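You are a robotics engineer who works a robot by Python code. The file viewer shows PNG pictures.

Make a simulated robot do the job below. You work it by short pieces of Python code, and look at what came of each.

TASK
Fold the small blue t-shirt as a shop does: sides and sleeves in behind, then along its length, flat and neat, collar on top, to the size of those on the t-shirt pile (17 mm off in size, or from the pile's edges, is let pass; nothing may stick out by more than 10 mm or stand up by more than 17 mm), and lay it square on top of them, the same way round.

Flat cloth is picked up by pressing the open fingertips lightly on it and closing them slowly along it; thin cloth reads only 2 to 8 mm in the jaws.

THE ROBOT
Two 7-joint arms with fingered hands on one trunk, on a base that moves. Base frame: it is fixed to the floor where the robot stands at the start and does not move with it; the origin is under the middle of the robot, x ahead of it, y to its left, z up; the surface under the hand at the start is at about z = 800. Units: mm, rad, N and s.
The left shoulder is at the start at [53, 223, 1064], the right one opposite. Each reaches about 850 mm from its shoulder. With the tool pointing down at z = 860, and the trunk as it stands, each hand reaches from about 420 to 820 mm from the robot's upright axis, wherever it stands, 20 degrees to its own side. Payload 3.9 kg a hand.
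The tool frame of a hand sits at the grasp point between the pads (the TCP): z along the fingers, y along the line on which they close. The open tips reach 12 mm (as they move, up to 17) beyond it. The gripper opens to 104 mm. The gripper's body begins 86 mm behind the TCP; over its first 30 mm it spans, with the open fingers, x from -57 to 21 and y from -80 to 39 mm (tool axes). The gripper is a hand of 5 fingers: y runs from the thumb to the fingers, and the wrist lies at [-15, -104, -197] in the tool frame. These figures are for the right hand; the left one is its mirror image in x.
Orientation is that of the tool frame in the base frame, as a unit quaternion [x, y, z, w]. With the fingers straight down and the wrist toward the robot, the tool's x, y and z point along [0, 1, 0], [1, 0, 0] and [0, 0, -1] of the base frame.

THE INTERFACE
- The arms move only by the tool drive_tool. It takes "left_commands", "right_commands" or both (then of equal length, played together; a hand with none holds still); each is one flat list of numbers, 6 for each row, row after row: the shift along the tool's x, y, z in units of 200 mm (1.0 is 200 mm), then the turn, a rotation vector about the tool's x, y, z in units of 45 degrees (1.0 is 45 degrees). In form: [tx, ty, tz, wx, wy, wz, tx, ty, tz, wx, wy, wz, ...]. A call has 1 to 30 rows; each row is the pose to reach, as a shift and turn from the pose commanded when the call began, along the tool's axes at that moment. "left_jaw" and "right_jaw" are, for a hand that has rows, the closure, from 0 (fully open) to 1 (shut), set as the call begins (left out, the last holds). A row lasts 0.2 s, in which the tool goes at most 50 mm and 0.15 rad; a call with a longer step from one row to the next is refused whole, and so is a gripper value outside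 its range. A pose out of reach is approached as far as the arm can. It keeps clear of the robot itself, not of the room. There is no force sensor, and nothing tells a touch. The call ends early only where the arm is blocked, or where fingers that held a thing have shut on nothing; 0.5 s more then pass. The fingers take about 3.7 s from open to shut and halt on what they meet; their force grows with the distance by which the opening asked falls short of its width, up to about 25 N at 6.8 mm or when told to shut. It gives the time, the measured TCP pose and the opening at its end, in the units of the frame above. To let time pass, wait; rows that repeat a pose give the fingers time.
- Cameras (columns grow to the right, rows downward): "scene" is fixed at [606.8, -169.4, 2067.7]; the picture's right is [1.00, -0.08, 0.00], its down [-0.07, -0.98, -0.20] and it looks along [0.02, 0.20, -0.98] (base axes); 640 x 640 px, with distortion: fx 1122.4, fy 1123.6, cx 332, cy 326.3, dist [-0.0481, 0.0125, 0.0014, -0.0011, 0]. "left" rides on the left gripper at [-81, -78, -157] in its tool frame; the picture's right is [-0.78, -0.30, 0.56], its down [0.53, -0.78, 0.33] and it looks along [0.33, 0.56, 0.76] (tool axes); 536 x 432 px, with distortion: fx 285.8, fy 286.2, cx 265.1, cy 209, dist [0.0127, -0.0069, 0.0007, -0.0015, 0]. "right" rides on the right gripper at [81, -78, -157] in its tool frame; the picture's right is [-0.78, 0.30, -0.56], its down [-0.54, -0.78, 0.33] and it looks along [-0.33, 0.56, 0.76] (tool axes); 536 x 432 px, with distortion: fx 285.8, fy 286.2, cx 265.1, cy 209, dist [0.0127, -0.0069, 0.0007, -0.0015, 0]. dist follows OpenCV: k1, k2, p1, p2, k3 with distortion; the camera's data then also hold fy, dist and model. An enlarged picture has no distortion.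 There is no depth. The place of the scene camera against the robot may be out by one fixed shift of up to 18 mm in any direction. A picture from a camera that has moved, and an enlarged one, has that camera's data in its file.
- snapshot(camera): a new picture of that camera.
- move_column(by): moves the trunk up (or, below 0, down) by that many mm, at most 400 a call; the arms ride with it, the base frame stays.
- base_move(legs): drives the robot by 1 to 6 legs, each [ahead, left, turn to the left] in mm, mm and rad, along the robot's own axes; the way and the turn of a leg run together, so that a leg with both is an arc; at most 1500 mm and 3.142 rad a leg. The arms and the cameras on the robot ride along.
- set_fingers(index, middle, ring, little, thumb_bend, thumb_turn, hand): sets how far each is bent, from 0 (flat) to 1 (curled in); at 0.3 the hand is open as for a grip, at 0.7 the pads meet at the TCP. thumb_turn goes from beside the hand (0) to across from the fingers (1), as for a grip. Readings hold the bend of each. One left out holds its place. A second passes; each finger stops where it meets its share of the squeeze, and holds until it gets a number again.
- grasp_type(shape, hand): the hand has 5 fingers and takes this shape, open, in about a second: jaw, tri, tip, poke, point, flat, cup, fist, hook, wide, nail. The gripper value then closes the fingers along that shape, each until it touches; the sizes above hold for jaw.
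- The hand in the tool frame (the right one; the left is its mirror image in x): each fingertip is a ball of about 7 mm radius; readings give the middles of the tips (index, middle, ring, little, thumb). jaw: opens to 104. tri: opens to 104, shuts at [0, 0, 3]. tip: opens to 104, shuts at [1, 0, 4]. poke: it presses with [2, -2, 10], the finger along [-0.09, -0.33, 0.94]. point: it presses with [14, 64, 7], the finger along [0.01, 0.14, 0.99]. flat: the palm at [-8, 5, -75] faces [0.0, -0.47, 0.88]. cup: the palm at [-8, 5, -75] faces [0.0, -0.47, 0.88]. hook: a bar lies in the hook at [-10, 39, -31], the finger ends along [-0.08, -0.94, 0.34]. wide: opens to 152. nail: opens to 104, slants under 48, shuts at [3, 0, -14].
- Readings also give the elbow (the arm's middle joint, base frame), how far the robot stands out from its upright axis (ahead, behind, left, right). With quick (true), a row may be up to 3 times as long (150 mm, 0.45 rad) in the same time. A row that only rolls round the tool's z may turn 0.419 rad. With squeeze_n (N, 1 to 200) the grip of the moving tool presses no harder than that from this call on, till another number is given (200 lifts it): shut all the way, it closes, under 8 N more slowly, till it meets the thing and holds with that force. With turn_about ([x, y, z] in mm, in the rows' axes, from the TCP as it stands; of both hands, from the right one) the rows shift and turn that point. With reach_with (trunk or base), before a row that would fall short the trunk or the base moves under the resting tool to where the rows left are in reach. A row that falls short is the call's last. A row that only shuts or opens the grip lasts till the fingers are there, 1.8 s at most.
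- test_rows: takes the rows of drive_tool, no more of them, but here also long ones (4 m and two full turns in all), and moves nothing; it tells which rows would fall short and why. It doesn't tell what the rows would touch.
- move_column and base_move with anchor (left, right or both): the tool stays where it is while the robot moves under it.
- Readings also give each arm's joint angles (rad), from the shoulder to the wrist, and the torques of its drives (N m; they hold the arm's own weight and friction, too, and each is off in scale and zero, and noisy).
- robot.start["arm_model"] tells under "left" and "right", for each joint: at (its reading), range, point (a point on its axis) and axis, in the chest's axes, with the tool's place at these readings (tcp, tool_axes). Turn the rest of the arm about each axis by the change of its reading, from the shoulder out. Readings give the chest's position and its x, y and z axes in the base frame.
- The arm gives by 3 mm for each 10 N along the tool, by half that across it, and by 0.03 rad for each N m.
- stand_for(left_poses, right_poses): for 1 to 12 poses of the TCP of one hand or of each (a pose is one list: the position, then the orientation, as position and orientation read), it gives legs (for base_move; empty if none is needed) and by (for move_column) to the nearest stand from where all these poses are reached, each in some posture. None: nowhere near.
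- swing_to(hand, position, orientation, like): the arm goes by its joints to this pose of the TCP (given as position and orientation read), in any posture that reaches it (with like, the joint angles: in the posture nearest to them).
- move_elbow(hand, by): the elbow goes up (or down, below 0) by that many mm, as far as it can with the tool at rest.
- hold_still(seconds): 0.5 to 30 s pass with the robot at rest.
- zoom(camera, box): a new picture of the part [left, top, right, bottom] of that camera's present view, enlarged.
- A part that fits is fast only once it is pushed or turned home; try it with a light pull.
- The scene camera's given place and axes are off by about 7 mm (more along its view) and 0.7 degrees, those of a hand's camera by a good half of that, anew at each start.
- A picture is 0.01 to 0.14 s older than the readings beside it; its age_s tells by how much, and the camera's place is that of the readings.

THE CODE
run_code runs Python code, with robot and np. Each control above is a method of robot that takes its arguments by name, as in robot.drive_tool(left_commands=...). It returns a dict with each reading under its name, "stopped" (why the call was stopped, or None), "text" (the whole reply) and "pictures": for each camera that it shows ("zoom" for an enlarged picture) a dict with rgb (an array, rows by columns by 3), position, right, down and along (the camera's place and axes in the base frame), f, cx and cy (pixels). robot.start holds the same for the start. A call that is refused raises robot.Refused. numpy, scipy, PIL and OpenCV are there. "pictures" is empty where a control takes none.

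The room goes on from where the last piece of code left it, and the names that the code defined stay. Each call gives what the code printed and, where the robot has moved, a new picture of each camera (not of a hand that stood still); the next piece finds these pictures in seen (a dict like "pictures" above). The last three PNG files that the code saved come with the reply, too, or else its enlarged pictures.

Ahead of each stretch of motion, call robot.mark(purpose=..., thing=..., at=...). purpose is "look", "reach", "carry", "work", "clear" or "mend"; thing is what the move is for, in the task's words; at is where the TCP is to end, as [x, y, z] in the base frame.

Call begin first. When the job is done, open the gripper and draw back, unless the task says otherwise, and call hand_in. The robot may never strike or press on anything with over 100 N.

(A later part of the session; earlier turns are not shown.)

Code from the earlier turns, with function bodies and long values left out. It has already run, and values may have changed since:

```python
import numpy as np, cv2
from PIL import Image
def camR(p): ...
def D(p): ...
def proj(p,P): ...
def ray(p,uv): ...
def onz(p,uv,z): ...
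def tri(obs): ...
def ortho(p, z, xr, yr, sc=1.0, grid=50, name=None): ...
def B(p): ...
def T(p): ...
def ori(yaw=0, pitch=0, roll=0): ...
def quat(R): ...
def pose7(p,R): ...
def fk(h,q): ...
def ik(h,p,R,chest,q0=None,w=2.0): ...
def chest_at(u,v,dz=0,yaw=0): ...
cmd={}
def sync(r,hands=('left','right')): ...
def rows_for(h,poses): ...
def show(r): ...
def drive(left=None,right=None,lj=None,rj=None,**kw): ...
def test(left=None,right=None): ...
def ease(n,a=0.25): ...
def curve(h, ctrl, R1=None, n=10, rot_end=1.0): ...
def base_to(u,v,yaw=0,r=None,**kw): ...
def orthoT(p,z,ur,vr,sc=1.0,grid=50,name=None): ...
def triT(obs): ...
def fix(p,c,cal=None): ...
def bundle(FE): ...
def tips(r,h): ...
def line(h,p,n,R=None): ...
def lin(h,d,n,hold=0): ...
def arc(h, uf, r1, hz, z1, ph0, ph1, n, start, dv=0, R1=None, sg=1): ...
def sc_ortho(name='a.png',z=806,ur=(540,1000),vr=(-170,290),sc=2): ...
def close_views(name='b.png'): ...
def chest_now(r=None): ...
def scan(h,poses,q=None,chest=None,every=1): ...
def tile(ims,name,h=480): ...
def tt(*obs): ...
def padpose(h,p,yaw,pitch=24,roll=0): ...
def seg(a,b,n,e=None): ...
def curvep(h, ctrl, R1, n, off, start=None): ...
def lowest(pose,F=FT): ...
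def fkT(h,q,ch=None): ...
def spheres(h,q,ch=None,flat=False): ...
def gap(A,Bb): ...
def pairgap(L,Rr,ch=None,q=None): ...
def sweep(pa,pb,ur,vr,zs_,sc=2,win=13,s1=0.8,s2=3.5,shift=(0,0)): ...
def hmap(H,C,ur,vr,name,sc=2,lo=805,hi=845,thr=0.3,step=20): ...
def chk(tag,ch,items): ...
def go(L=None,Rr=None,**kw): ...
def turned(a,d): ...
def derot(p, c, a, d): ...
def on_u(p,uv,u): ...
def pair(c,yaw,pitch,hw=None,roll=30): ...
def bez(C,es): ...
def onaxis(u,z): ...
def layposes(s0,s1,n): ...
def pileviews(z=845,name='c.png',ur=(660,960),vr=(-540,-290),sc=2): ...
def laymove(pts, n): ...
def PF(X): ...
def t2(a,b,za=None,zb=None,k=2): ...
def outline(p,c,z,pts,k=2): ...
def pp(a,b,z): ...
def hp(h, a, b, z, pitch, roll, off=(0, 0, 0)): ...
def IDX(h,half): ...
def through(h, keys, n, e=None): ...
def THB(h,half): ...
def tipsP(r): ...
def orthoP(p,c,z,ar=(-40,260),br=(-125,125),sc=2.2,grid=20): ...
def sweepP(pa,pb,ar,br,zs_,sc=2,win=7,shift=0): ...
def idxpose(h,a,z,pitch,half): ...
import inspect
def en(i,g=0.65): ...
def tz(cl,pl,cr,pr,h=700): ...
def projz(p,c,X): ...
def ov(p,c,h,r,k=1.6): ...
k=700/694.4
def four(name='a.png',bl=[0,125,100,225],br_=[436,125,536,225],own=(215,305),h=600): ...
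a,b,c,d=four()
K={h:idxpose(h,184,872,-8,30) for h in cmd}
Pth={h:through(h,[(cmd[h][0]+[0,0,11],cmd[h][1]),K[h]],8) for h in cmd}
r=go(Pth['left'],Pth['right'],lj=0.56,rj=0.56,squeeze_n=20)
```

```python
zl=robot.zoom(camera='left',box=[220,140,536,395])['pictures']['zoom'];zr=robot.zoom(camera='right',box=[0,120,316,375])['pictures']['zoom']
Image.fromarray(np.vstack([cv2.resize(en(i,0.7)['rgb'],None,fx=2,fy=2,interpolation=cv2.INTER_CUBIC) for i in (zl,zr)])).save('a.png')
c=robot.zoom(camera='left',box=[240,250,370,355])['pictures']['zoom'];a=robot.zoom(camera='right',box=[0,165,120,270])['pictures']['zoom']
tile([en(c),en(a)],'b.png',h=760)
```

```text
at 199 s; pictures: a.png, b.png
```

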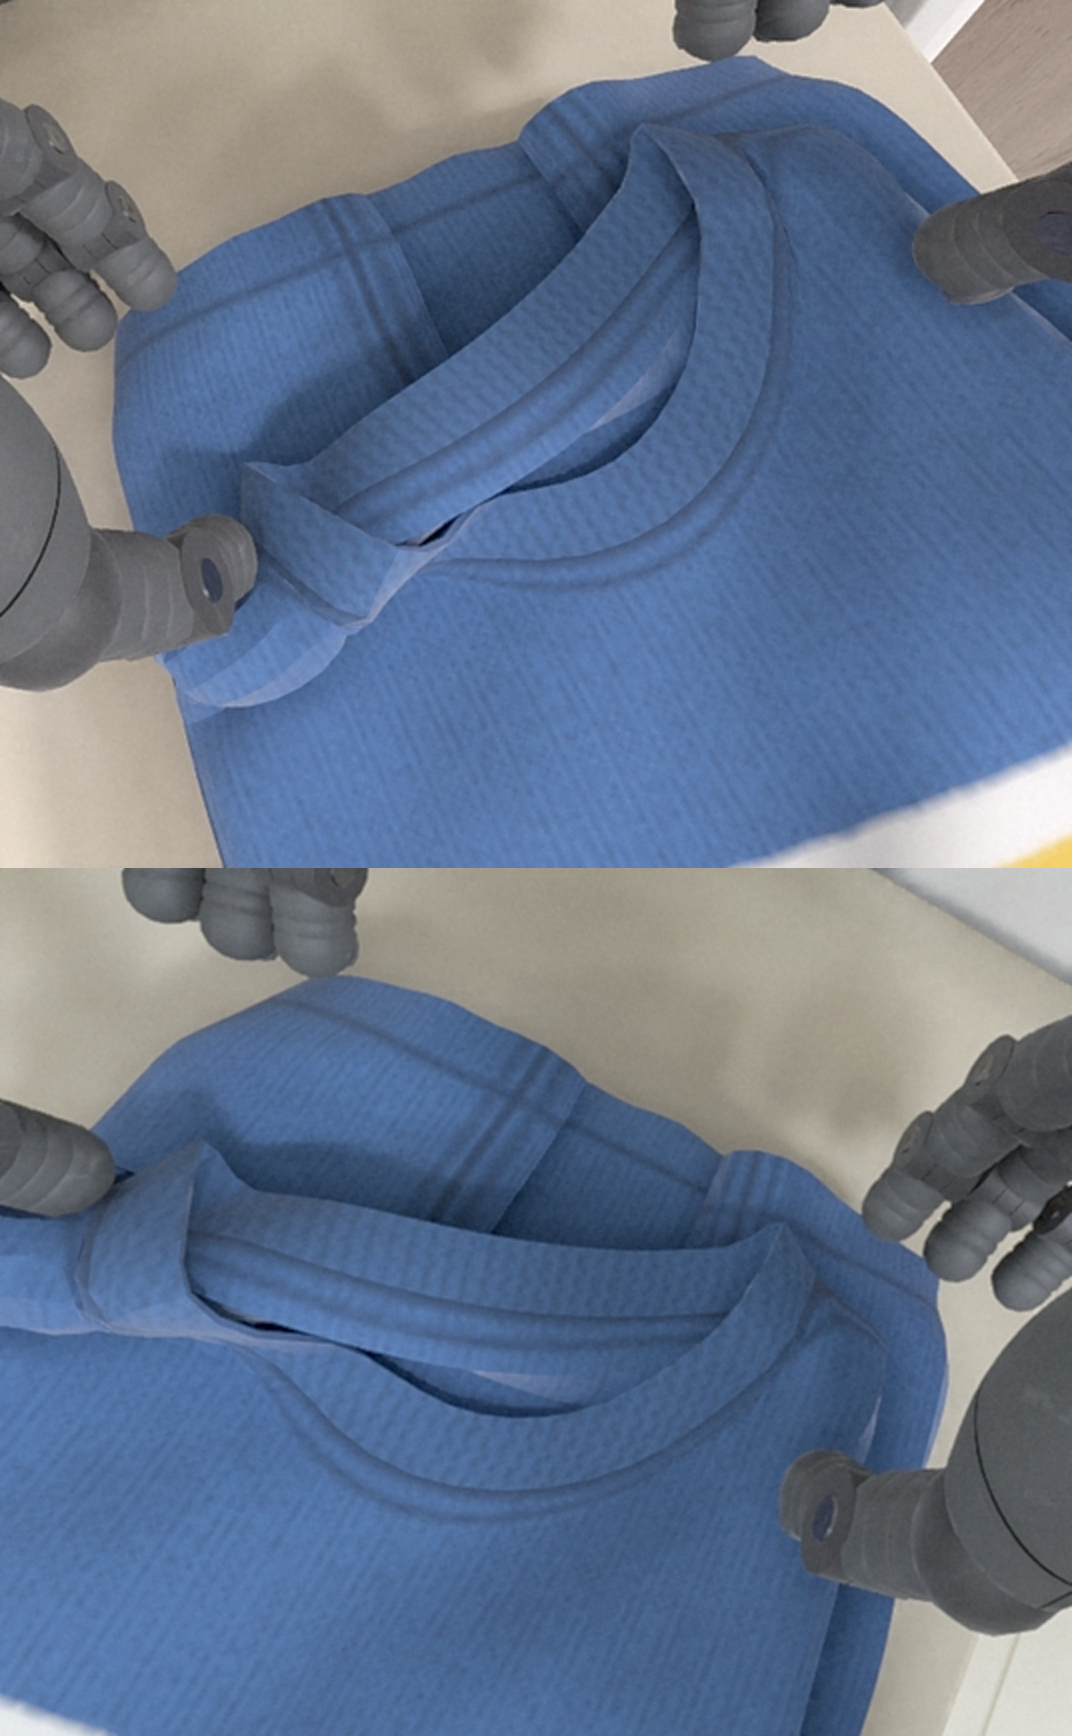

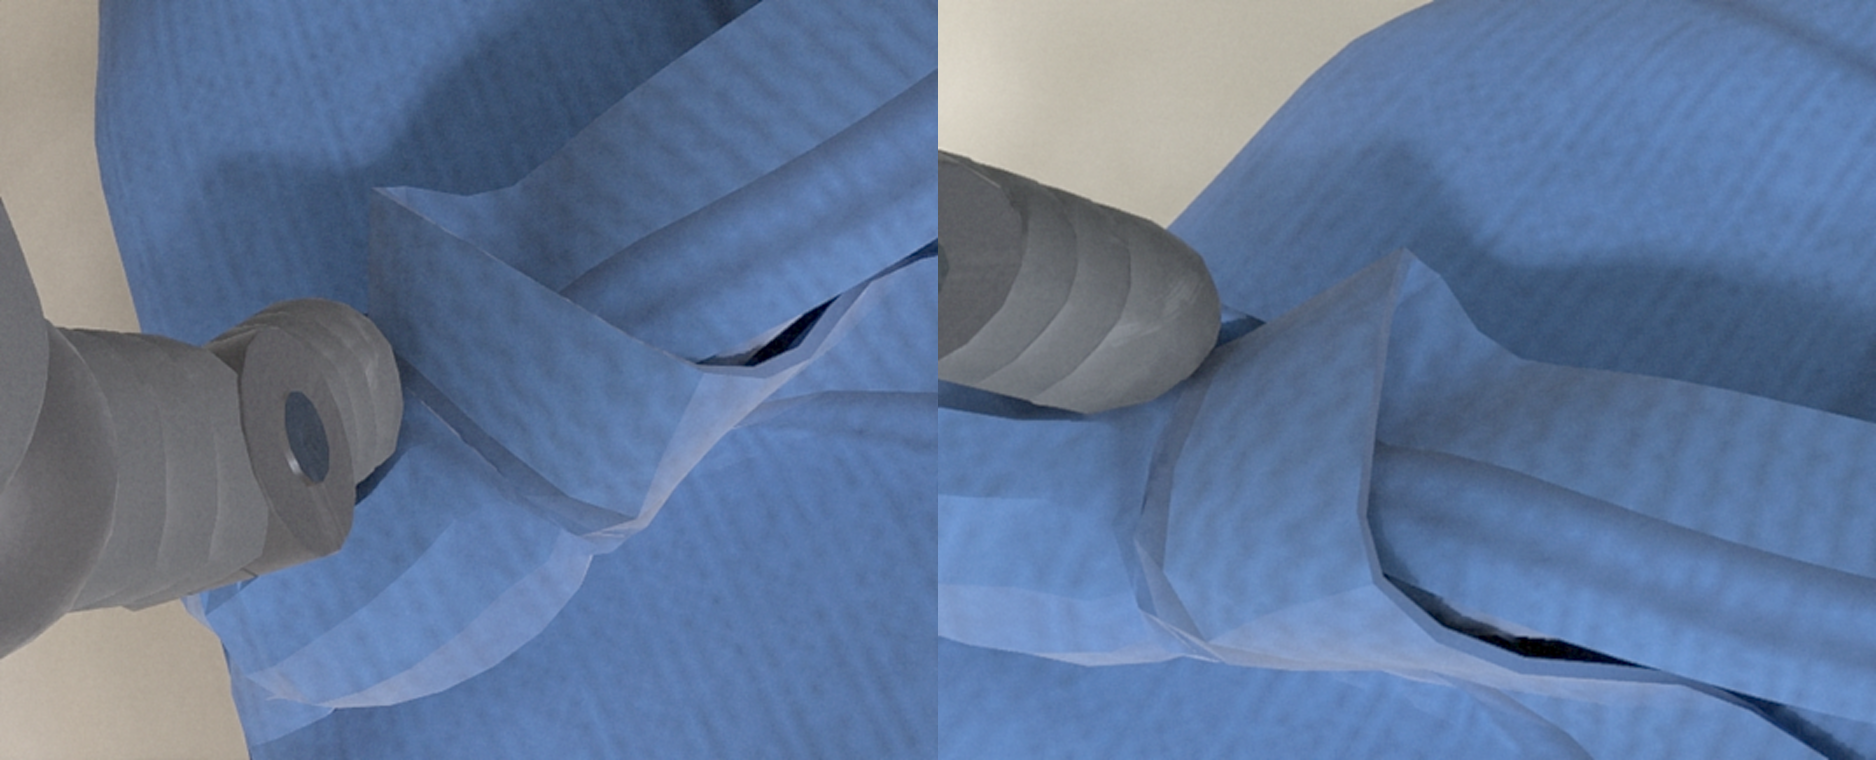

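```python
print('L tip',tz(c,(373,188),a,(1408-938,248),h=760))
print('L rib base',tz(c,(400,365),a,(1218-938,345),h=760))
print('crest',tz(c,(700,368),a,(1378-938,578),h=760))
print('crest2',tz(c,(590,538),a,(1142-938,608),h=760))
print('R tip',t2((640,125),(780,1222-868)))
print('R rib base',t2((728,137),(812,1285-868)))
print('R sh corner',t2((835,130),(882,1340-868)))
print('hem L panel',t2((372,195),(587,1075-868)),'hem R panel',t2((520,138),(728,1152-868)))
best=[]
for sh in np.arange(0,4.1,0.5):
    H,C=sweepP(zl,zr,(60,200),(-55,55),np.arange(838,890,1.0),sc=2,win=7,shift=sh);best.append((np.mean(C),sh))
print(np.round(best,2).tolist());sh=max(best)[1]
ar=(60,210);br=(-100,100)
H,C=sweepP(zl,zr,ar,br,np.arange(835,895,0.5),sc=3,win=9,shift=sh)
hmap(H,C,ar,br,'b.png',sc=3,lo=838,hi=885,step=10)
```

```text
Traceback (most recent call last):
  File "code94", line 4, in tz
    X,e=tt(('left',cl,(pl[0]/kl,pl[1]/kl)),('right',cr,(pr[0]/kr,pr[1]/kr)));return np.round(PF(X),1),np.round(np.abs(np.array(e,float)).max(),1)
        ~~^^^^^^^^^^^^^^^^^^^^^^^^^^^^^^^^^^^^^^^^^^^^^^^^^^^^^^^^^^^^^^^^^^
  File "code36", line 3, in tt
    X,e=tri([(fix(p,c),uv) for c,p,uv in obs]);return np.round(T(X),1),[list(a) for a in e]
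        ~~~^^^^^^^^^^^^^^^^^^^^^^^^^^^^^^^^^^^
  File "code2", line 28, in tri
    d=ray(p,uv)[0];M=np.eye(3)-np.outer(d,d);A+=M;b+=M@np.array(p['position'])
      ~~~^^^^^^
  File "code2", line 19, in ray
    n=cv2.undistortPoints(uv,K(p),D(p)).reshape(-1,2)
                             ~^^^
TypeError: 'dict' object is not callable
at 199 s; pictures: none, as the robot has not moved
```

```python
def K(p): return np.array([[p['f'],0,p['cx']],[0,p.get('fy',p['f']),p['cy']],[0,0,1.]])
print('L tip',tz(c,(373,188),a,(1408-938,248),h=760))
print('L rib base',tz(c,(400,365),a,(1218-938,345),h=760))
print('crest',tz(c,(700,368),a,(1378-938,578),h=760))
print('crest2',tz(c,(590,538),a,(1142-938,608),h=760))
print('R tip',t2((640,125),(780,1222-868)))
print('R rib base',t2((728,137),(812,1285-868)))
print('R sh corner',t2((835,130),(882,1340-868)))
print('hem L panel',t2((372,195),(587,1075-868)),'hem R panel',t2((520,138),(728,1152-868)))
best=[]
for sh in np.arange(0,4.1,0.5):
    H,C=sweepP(zl,zr,(60,200),(-55,55),np.arange(838,890,1.0),sc=2,win=7,shift=sh);best.append((np.mean(C),sh))
print(np.round(best,2).tolist());sh=max(best)[1]
ar=(60,210);br=(-100,100)
H,C=sweepP(zl,zr,ar,br,np.arange(835,895,0.5),sc=3,win=9,shift=sh)
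hmap(H,C,ar,br,'b.png',sc=3,lo=838,hi=885,step=10)
```

```text
L tip (array([142.1,  62.5, 864.6]), np.float64(7.9))
L rib base (array([126.4,  65.4, 872.6]), np.float64(2.7))
crest (array([115.3,  41.8, 878.8]), np.float64(9.8))
crest2 (array([106.9,  55.6, 876.1]), np.float64(8.7))
R tip (array([176.2, -41.9, 858.5]), np.float64(2.3))
R rib base (array([165. , -53.5, 861.5]), np.float64(2.3))
R sh corner (array([159.2, -72. , 859.9]), np.float64(0.6))
hem L panel (array([193. ,  12.6, 846.1]), np.float64(0.1)) hem R panel (array([191.6, -24.1, 843.5]), np.float64(0.7))
[[0.38, 0.0], [0.41, 0.5], [0.46, 1.0], [0.53, 1.5], [0.62, 2.0], [0.7, 2.5], [0.68, 3.0], [0.6, 3.5], [0.5, 4.0]]
at 199 s; pictures: b.png
```

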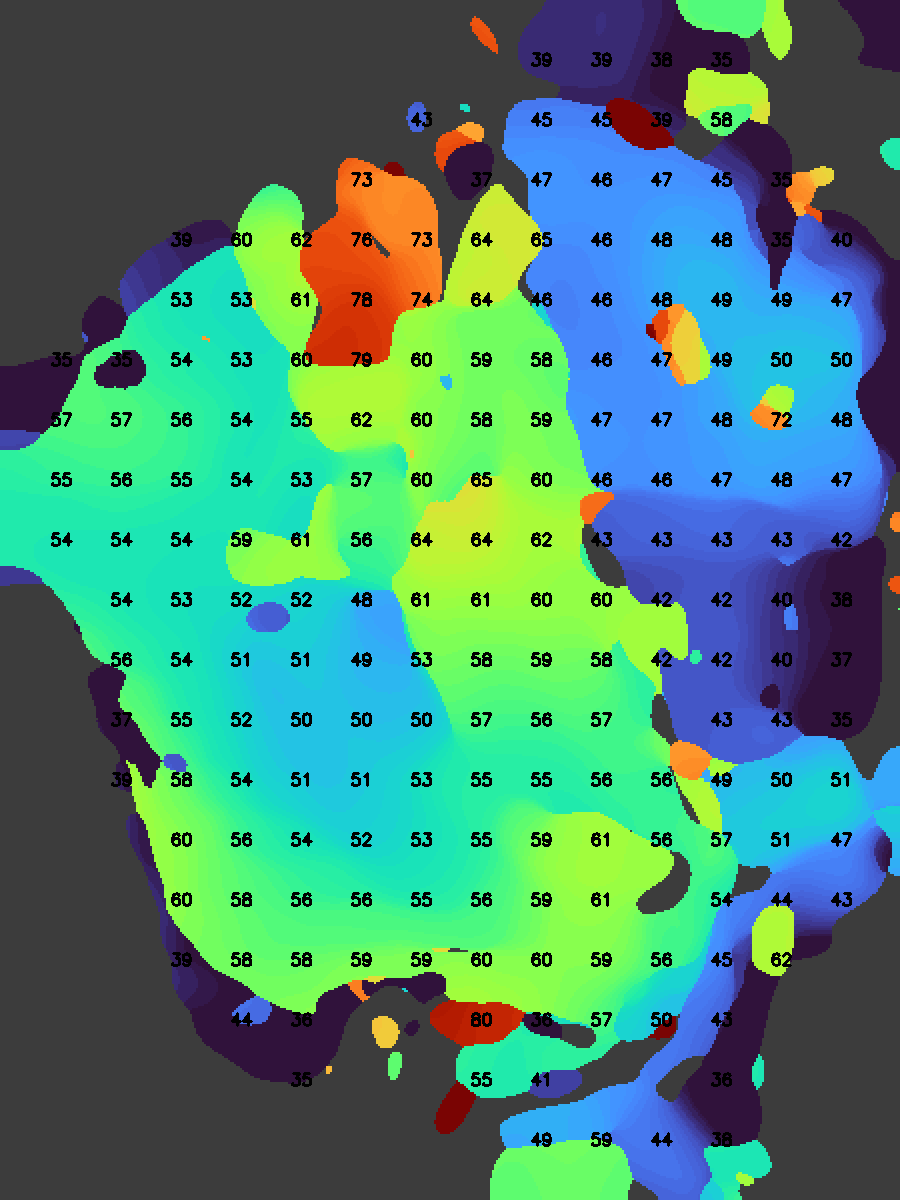

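```python
def ip(h,a,b,z,pitch,roll,half=30): return hp(h,a,b,z,pitch,roll,IDX(h,half))
keys=[ip('right',185,-60,860,-28,11),ip('right',180,-58,854,-34,9),ip('right',160,-58,854.5,-35,9)]
Pr=through('right',keys,12)
pairgap([cmd['left']]*len(Pr),Pr)
q=scan('right',Pr,every=4)
S=spheres('right',q,chest_now());print('max u',np.max(T(S[0])[:,0]+S[1]))
for p,R in Pr: print(np.round(PF(T(p+R@np.array([6,30,3.7])))),np.round(PF(T(p+R@np.array([-11,30,4])))),np.round(PF(T(p+R@np.array([0,-30,2.5])))))
```

```text
gap [27 26 26 30 35 41 46 47 44 39 36 34] err 0.0 margins 0.53 0.37 [ 2.04  0.2  -2.03  1.44  1.45 -0.88  1.59] [ 1.63  0.46 -1.29  1.01  1.47 -1.64  0.51]
   right [ 864. -480.  877.] err 0.0 margin 0.59 [ 1.58  0.59 -1.25  1.21  1.41 -1.42  0.59] elbow [ 575. -681. 1037.] wrist [ 853. -530. 1039.]
   right [ 860. -476.  873.] err 0.0 margin 0.39 [ 1.64  0.41 -1.3   0.89  1.46 -1.62  0.45] elbow [ 604. -627. 1051.] wrist [ 887. -513. 1036.]
   right [ 841. -478.  874.] err 0.0 margin 0.37 [ 1.63  0.46 -1.29  1.01  1.47 -1.64  0.51] elbow [ 596. -644. 1047.] wrist [ 871. -515. 1037.]
max u 1015.5654559430035
[185. -62. 871.] [184. -79. 866.] [125. -69. 880.]
[186. -62. 870.] [185. -78. 865.] [127. -68. 882.]
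[187. -61. 867.] [185. -78. 863.] [129. -68. 884.]
[187. -61. 864.] [185. -77. 861.] [130. -67. 886.]
[186. -60. 862.] [184. -77. 858.] [132. -67. 887.]
[184. -60. 859.] [183. -76. 856.] [132. -66. 888.]
[182. -58. 855.] [180. -75. 853.] [131. -65. 888.]
[179. -58. 854.] [177. -74. 851.] [129. -64. 888.]
[174. -57. 854.] [172. -74. 851.] [125. -64. 888.]
[168. -58. 854.] [166. -74. 852.] [118. -64. 888.]
[163. -58. 854.] [161. -75. 852.] [114. -64. 889.]
[160. -58. 855.] [158. -75. 852.] [111. -64. 889.]
at 199 s; pictures: none, as the robot has not moved
```

```python
mu=np.max(S[0][:,0]+S[1]);print('max u',mu)
assert mu<985
robot.mark(purpose='mend',thing='small blue t-shirt',at=Pr[-1][0].tolist())
r=go(None,Pr)
print(tipsP(r))
b=robot.zoom(camera='left',box=[386,110,536,250])['pictures']['zoom'];d=robot.zoom(camera='right',box=[190,190,340,330])['pictures']['zoom']
tile([en(b),en(d)],'b.png',h=760)
```

```text
max u 933.4022712386919
t 202.8 stopped None
  left T [ 849.4 -340.6  877.7] off cmd [ 0.7  0.2 -0.2] rot off [ 0.1 -0.3 -0.1] w 44.8 q [2.047, 0.211, -2.03, 1.454, 1.443, -0.876, 1.595]
  right T [ 842.5 -478.2  873.1] off cmd [ 1.1 -0.1 -0.8] rot off [-0.1 -0.  -0.1] w 46.0 q [1.621, 0.464, -1.276, 1.019, 1.461, -1.649, 0.518]
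{'left': [[184, 65, 872], [184, 82, 867], [184, 98, 866], [187, 116, 872], [124, 71, 879]], 'right': [[160, -59, 853], [160, -75, 851], [160, -93, 851], [167, -109, 859], [111, -64, 888]]}
at 203 s; pictures: scene, right, b.png
```

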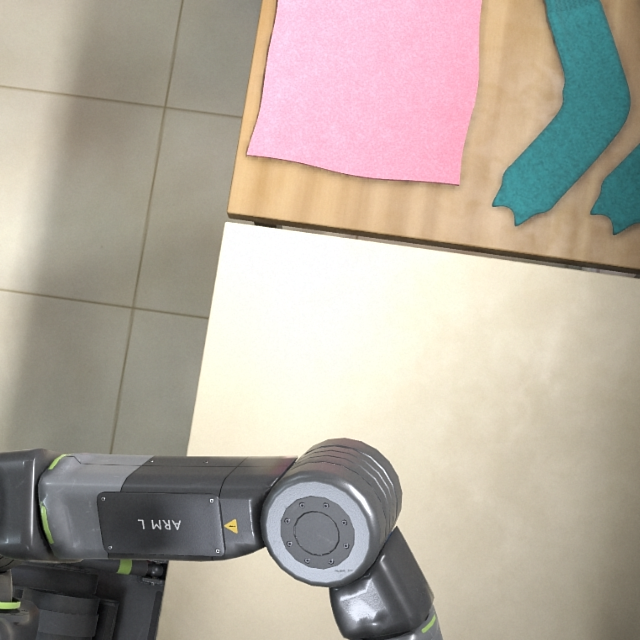

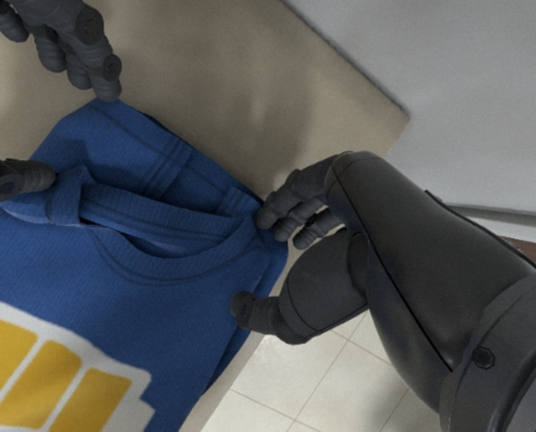

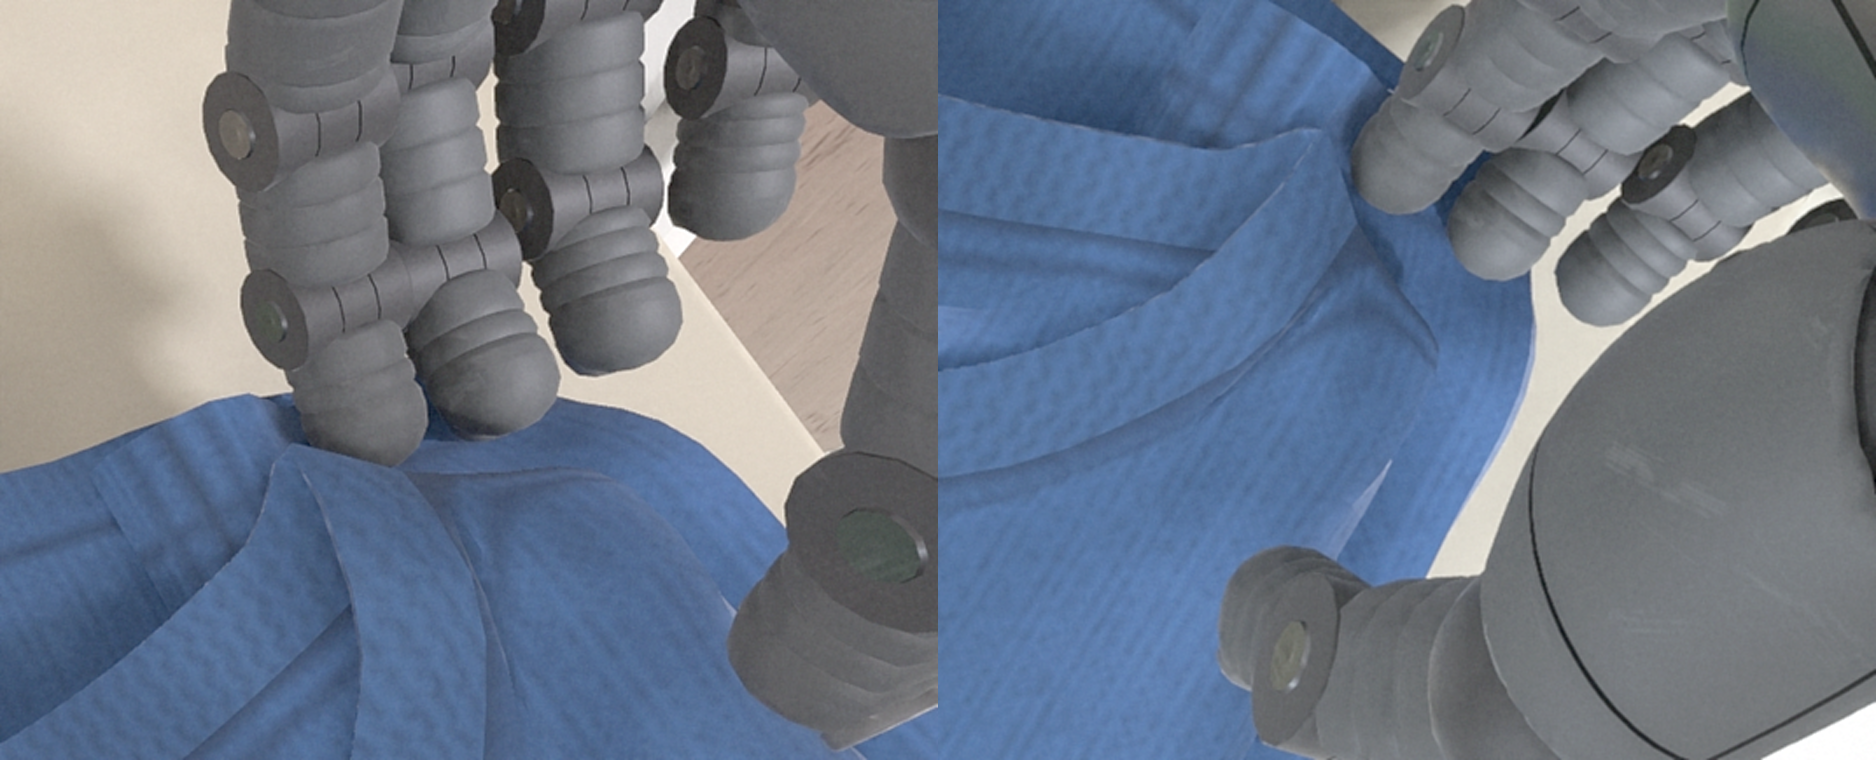

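```python
print('R tip',tz(b,(293,447),d,(1315-938,130),h=760))
print('R rib base',tz(b,(410,478),d,(1358-938,228),h=760))
print('R idx',tz(b,(365,412),d,(1398-938,172),h=760))
zl=robot.zoom(camera='left',box=[220,140,536,395])['pictures']['zoom'];zr=robot.zoom(camera='right',box=[0,80,316,335])['pictures']['zoom']
Image.fromarray(np.vstack([cv2.resize(en(i,0.7)['rgb'],None,fx=2,fy=2,interpolation=cv2.INTER_CUBIC) for i in (zl,zr)])).save('a.png')
P={c_:robot.snapshot(camera=c_)['pictures'][c_] for c_ in('left','right')}
Image.fromarray(np.hstack([orthoP(P[c_],c_,848,ar=(-60,240),br=(-135,135),sc=2.6) for c_ in P])).save('c.png')
```

```text
R tip (array([159.9, -42.7, 863. ]), np.float64(4.8))
R rib base (array([151.4, -54.5, 858.5]), np.float64(7.5))
R idx (array([160.8, -54.6, 860.3]), np.float64(10.1))
at 209 s; pictures: a.png, c.png
```

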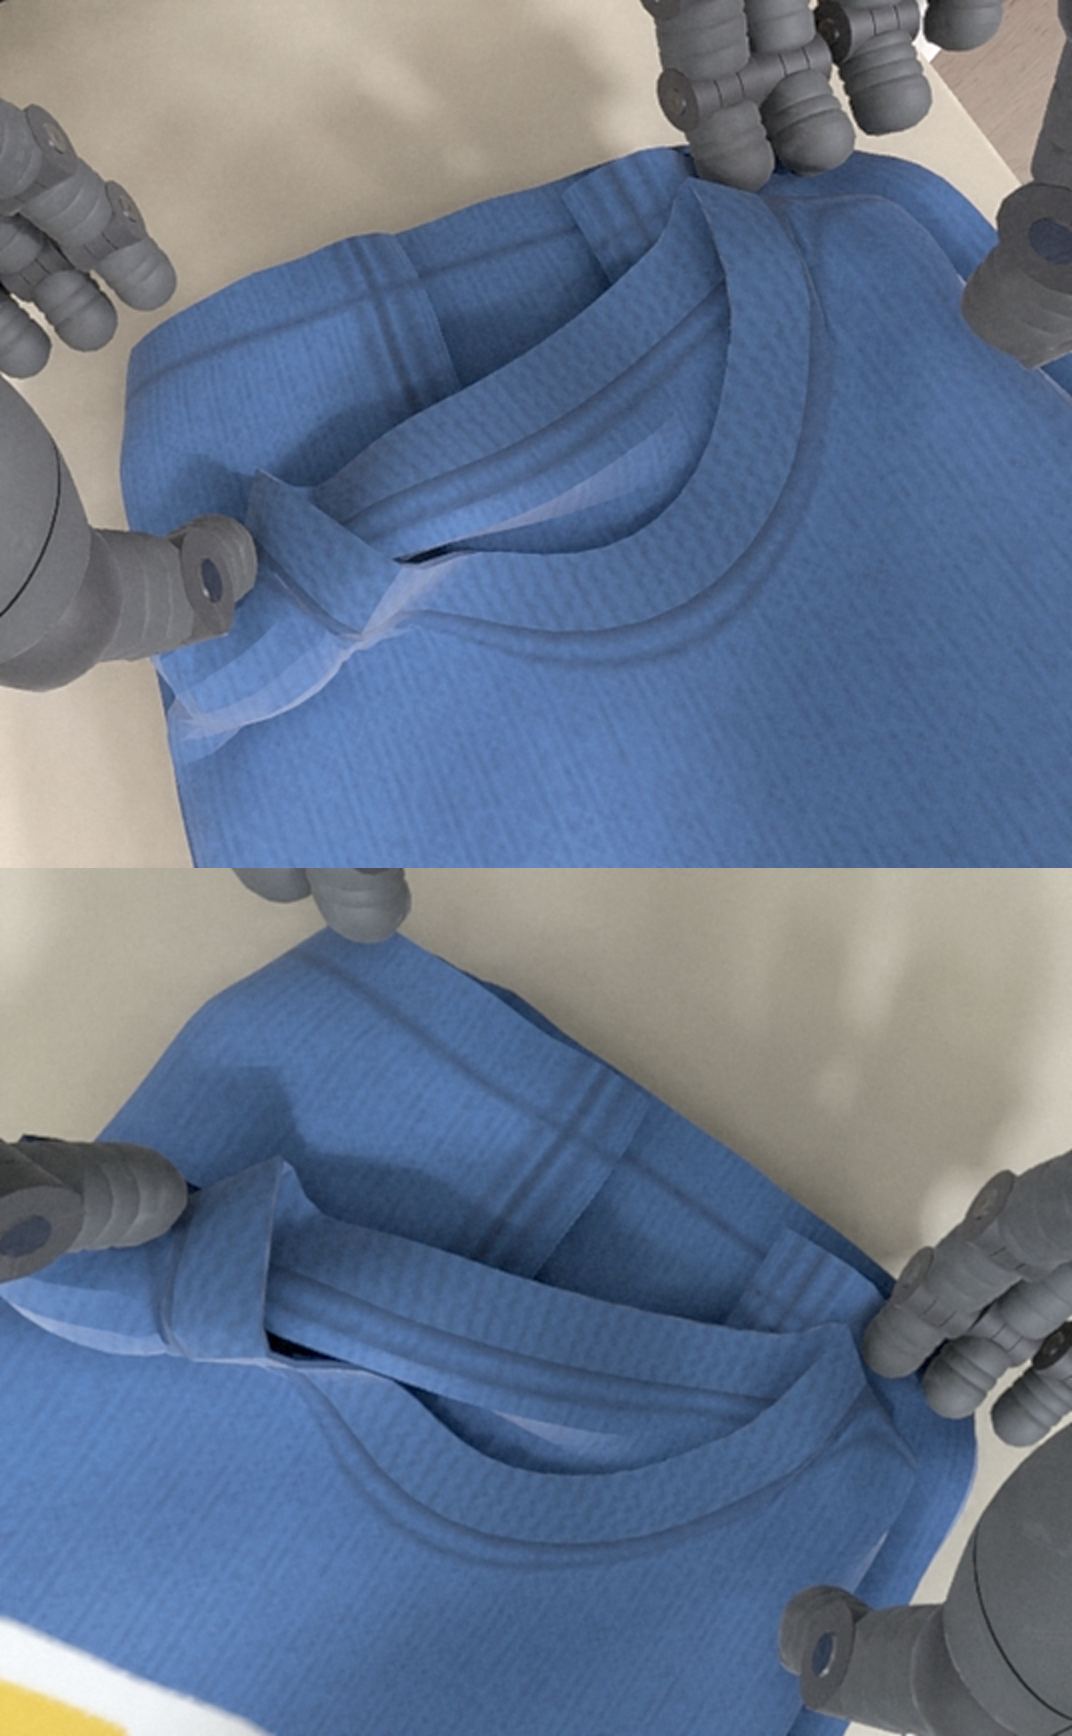

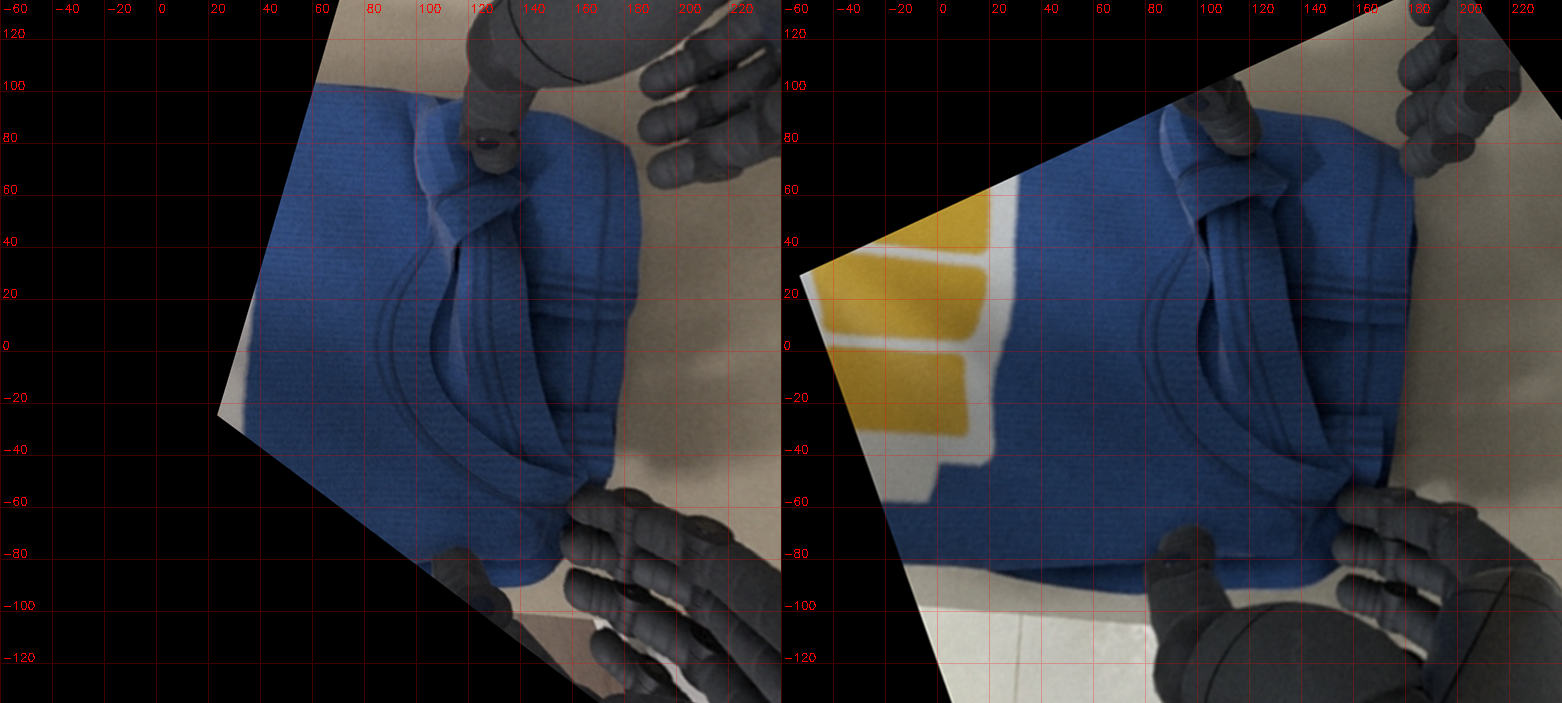

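```python
keys=[ip('right',160,-57.5,858.5,-35,9),ip('right',156,-48,859,-36,9),ip('right',143,-48,862,-37,9)]
Pr=through('right',keys,10)
pairgap([cmd['left']]*len(Pr),Pr)
robot.mark(purpose='mend',thing='small blue t-shirt',at=Pr[-1][0].tolist())
r=go(None,Pr)
print(tipsP(r))
b=robot.zoom(camera='left',box=[386,130,536,270])['pictures']['zoom'];d=robot.zoom(camera='right',box=[190,190,340,330])['pictures']['zoom']
tile([en(b),en(d)],'b.png',h=760)
P={c_:robot.snapshot(camera=c_)['pictures'][c_] for c_ in('left','right')}
Image.fromarray(np.hstack([orthoP(P[c_],c_,848,ar=(-60,240),br=(-135,135),sc=2.6) for c_ in P])).save('c.png')
```

```text
gap [34 34 32 30 28 27 25 23 21 20] err 0.0 margins 0.54 0.31 [ 2.04  0.2  -2.03  1.45  1.45 -0.88  1.59] [ 1.62  0.48 -1.27  1.08  1.49 -1.69  0.57]
t 211.4 stopped None
  left T [ 849.5 -340.5  877.7] off cmd [ 0.7  0.3 -0.2] rot off [ 0.1 -0.3 -0.1] w 44.8 q [2.046, 0.211, -2.03, 1.454, 1.443, -0.876, 1.595]
  right T [ 825.2 -469.5  881.8] off cmd [ 0.7 -0.2 -0.4] rot off [ 0.1 -0.  -0.1] w 45.8 q [1.623, 0.476, -1.265, 1.086, 1.482, -1.7, 0.576]
{'left': [[184, 65, 872], [184, 82, 867], [184, 98, 866], [187, 116, 872], [124, 71, 879]], 'right': [[143, -49, 861], [142, -64, 859], [143, -82, 859], [150, -99, 866], [95, -54, 898]]}
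at 211 s; pictures: scene, right, b.png, c.png
```

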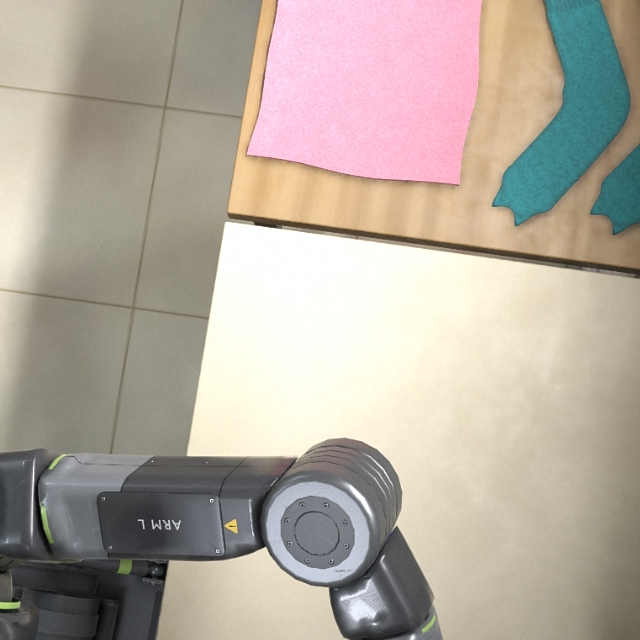

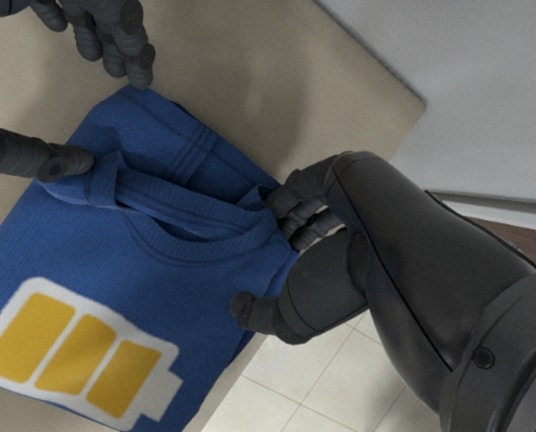

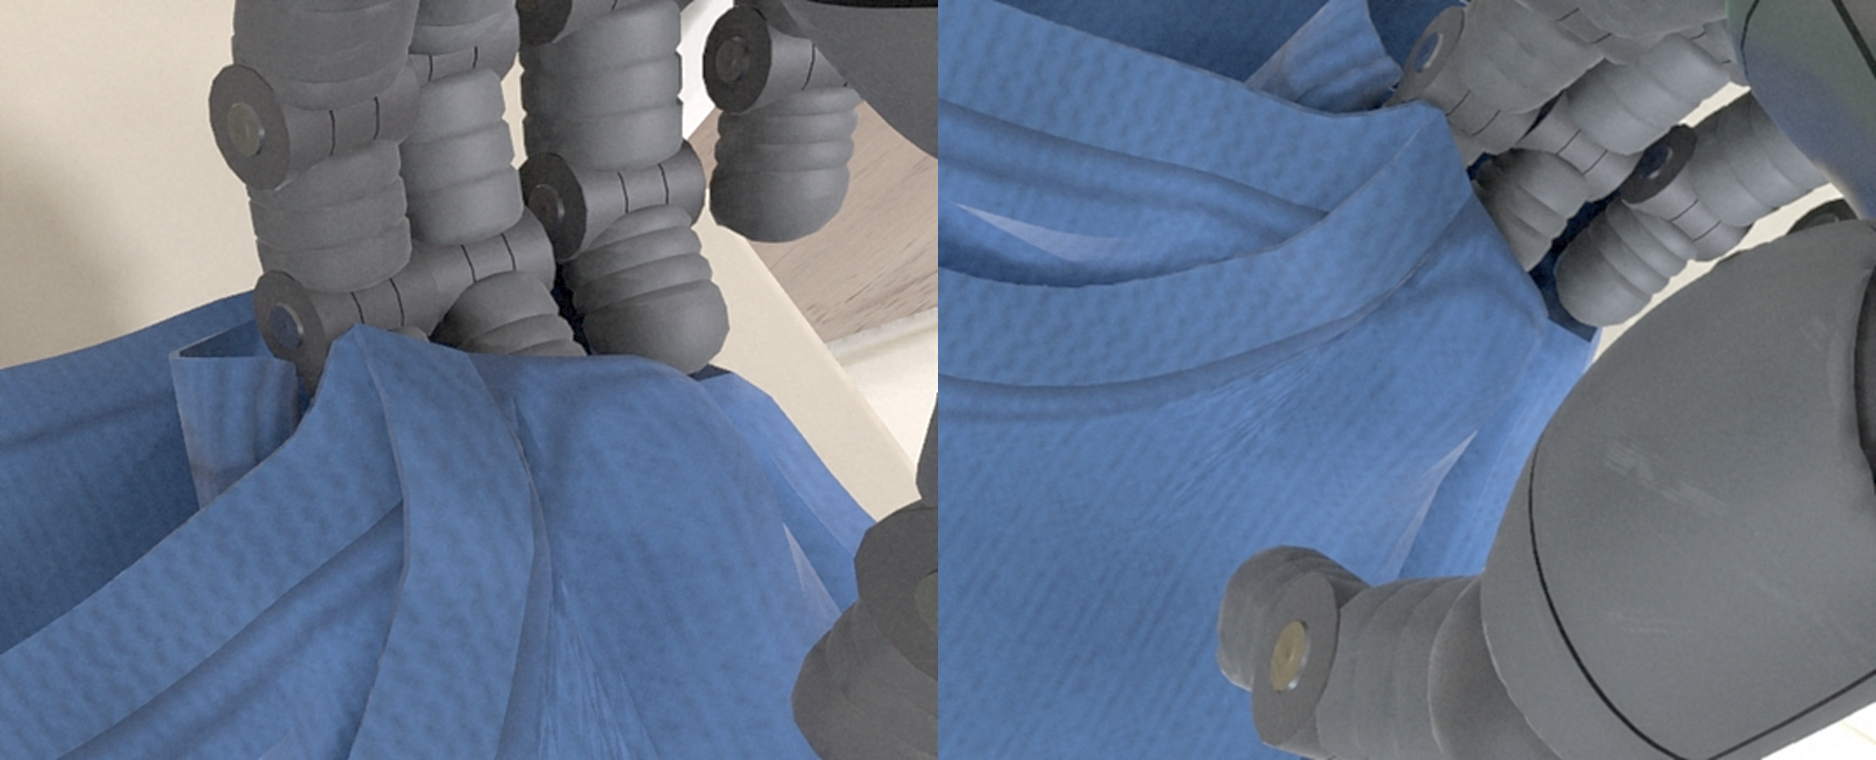

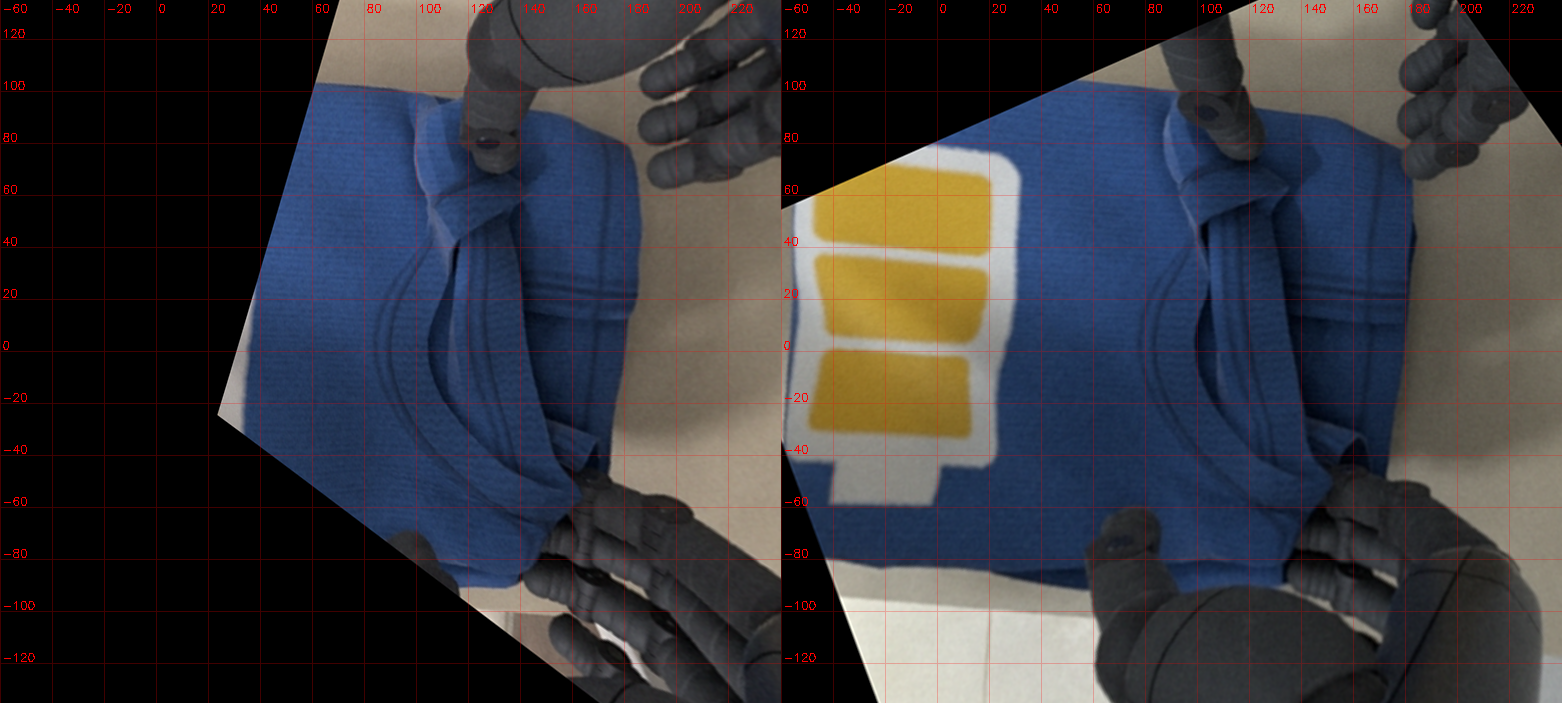

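```python
b=robot.zoom(camera='left',box=[405,170,465,230])['pictures']['zoom'];d=robot.zoom(camera='right',box=[228,175,288,235])['pictures']['zoom']
b2=robot.zoom(camera='left',box=[455,165,530,235])['pictures']['zoom'];d2=robot.zoom(camera='right',box=[262,205,322,275])['pictures']['zoom']
tile([en(b,.55),en(d,.5)],'a.png',h=760);tile([en(b2,.5),en(d2,.45)],'b.png',h=760)
```

```text
at 211 s; pictures: a.png, b.png
```

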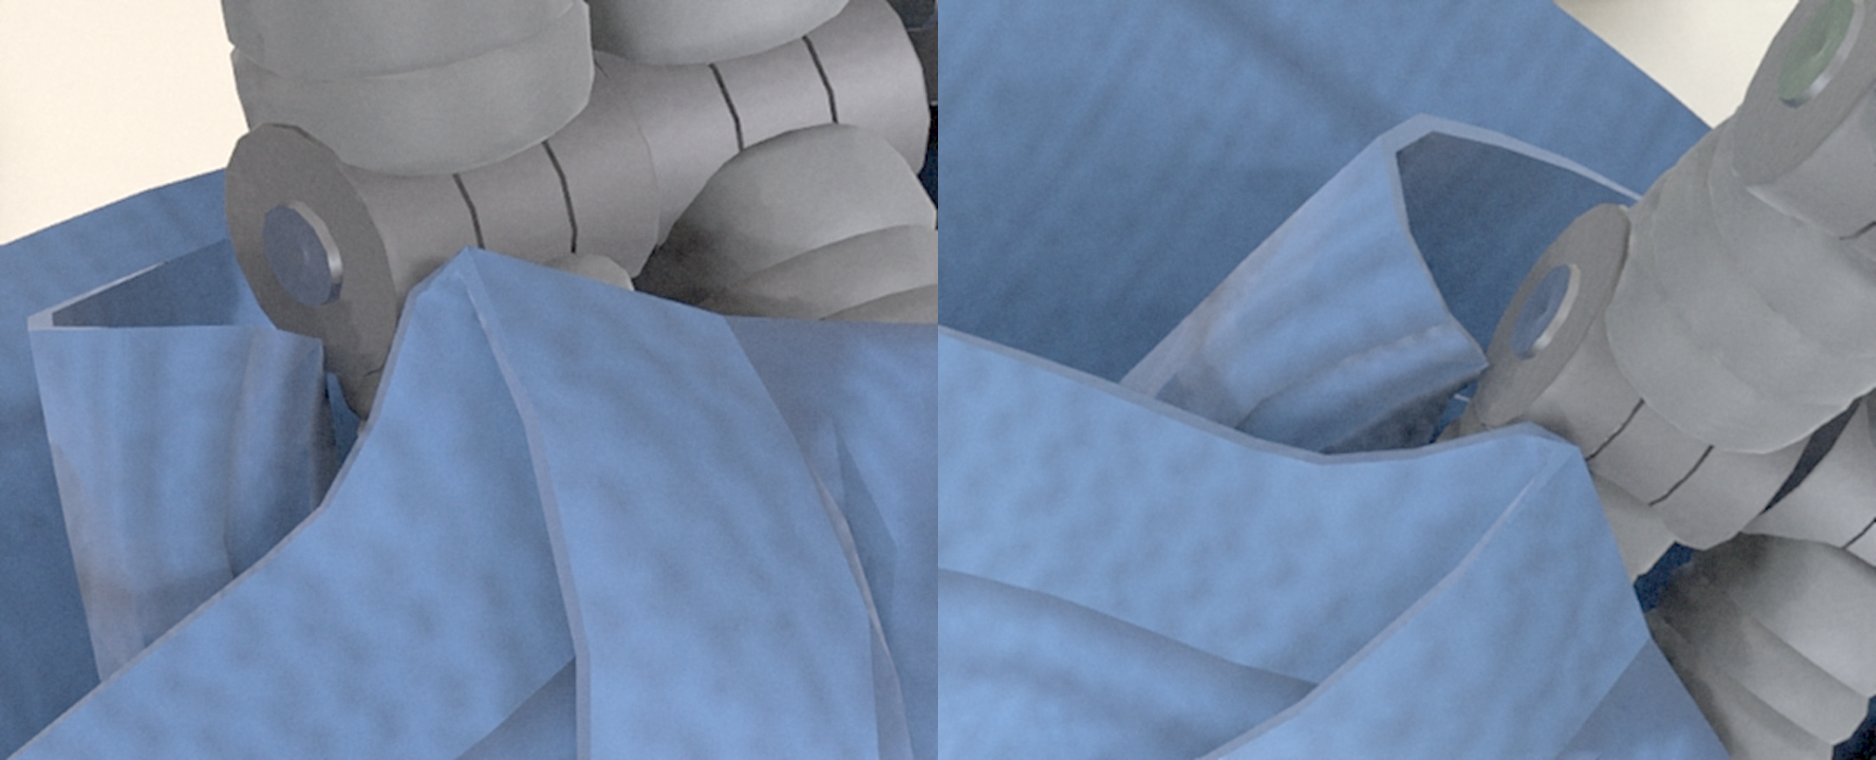

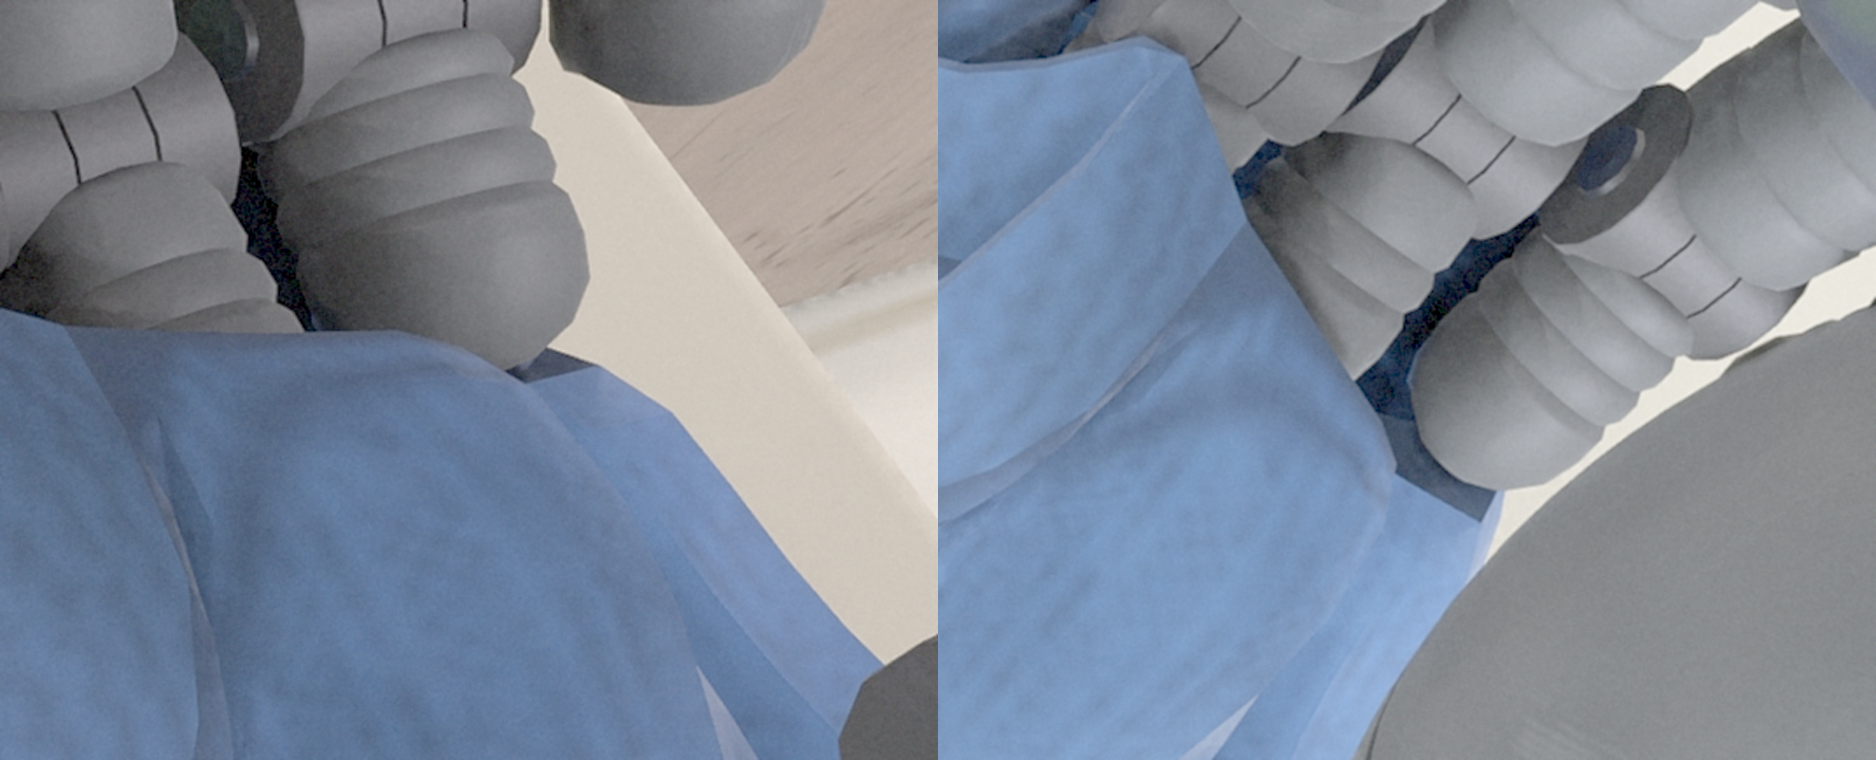

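```python
tgt=ip('right',142,-50,877,-39,10,half=18)
Pr=seg(cmd['right'],tgt,6,e=[.25,.5,.72,.9,1,1])
pairgap([cmd['left']]*len(Pr),Pr)
robot.mark(purpose='mend',thing='small blue t-shirt',at=Pr[-1][0].tolist())
r=go(None,Pr,rj=0.79)
print(tipsP(r),r['right_bend'])
b=robot.zoom(camera='left',box=[386,120,536,260])['pictures']['zoom'];d=robot.zoom(camera='right',box=[190,190,340,330])['pictures']['zoom']
tile([en(b),en(d)],'b.png',h=760)
```

```text
gap [24 28 32 35 37 37] err 0.0 margins 0.54 0.28 [ 2.04  0.2  -2.03  1.45  1.45 -0.88  1.59] [ 1.65  0.43 -1.26  0.96  1.5  -1.73  0.52]
t 212.9 stopped None
  left T [ 849.4 -340.6  877.8] off cmd [ 0.7  0.2 -0.1] rot off [ 0.1 -0.3 -0.1] w 44.8 q [2.047, 0.211, -2.03, 1.454, 1.443, -0.876, 1.595]
  right T [ 834.3 -470.5  889.7] off cmd [ 0.7  0.2 -0.6] rot off [-0.1 -0.2 -0.2] w 22.3 q [1.646, 0.429, -1.262, 0.969, 1.492, -1.73, 0.525]
{'left': [[184, 65, 872], [184, 82, 867], [184, 98, 866], [187, 116, 872], [124, 71, 879]], 'right': [[143, -50, 876], [141, -66, 874], [141, -84, 874], [150, -101, 881], [114, -56, 900]]} [0.62, 0.61, 0.61, 0.62, 0.61, 1.0]
at 213 s; pictures: scene, right, b.png
```

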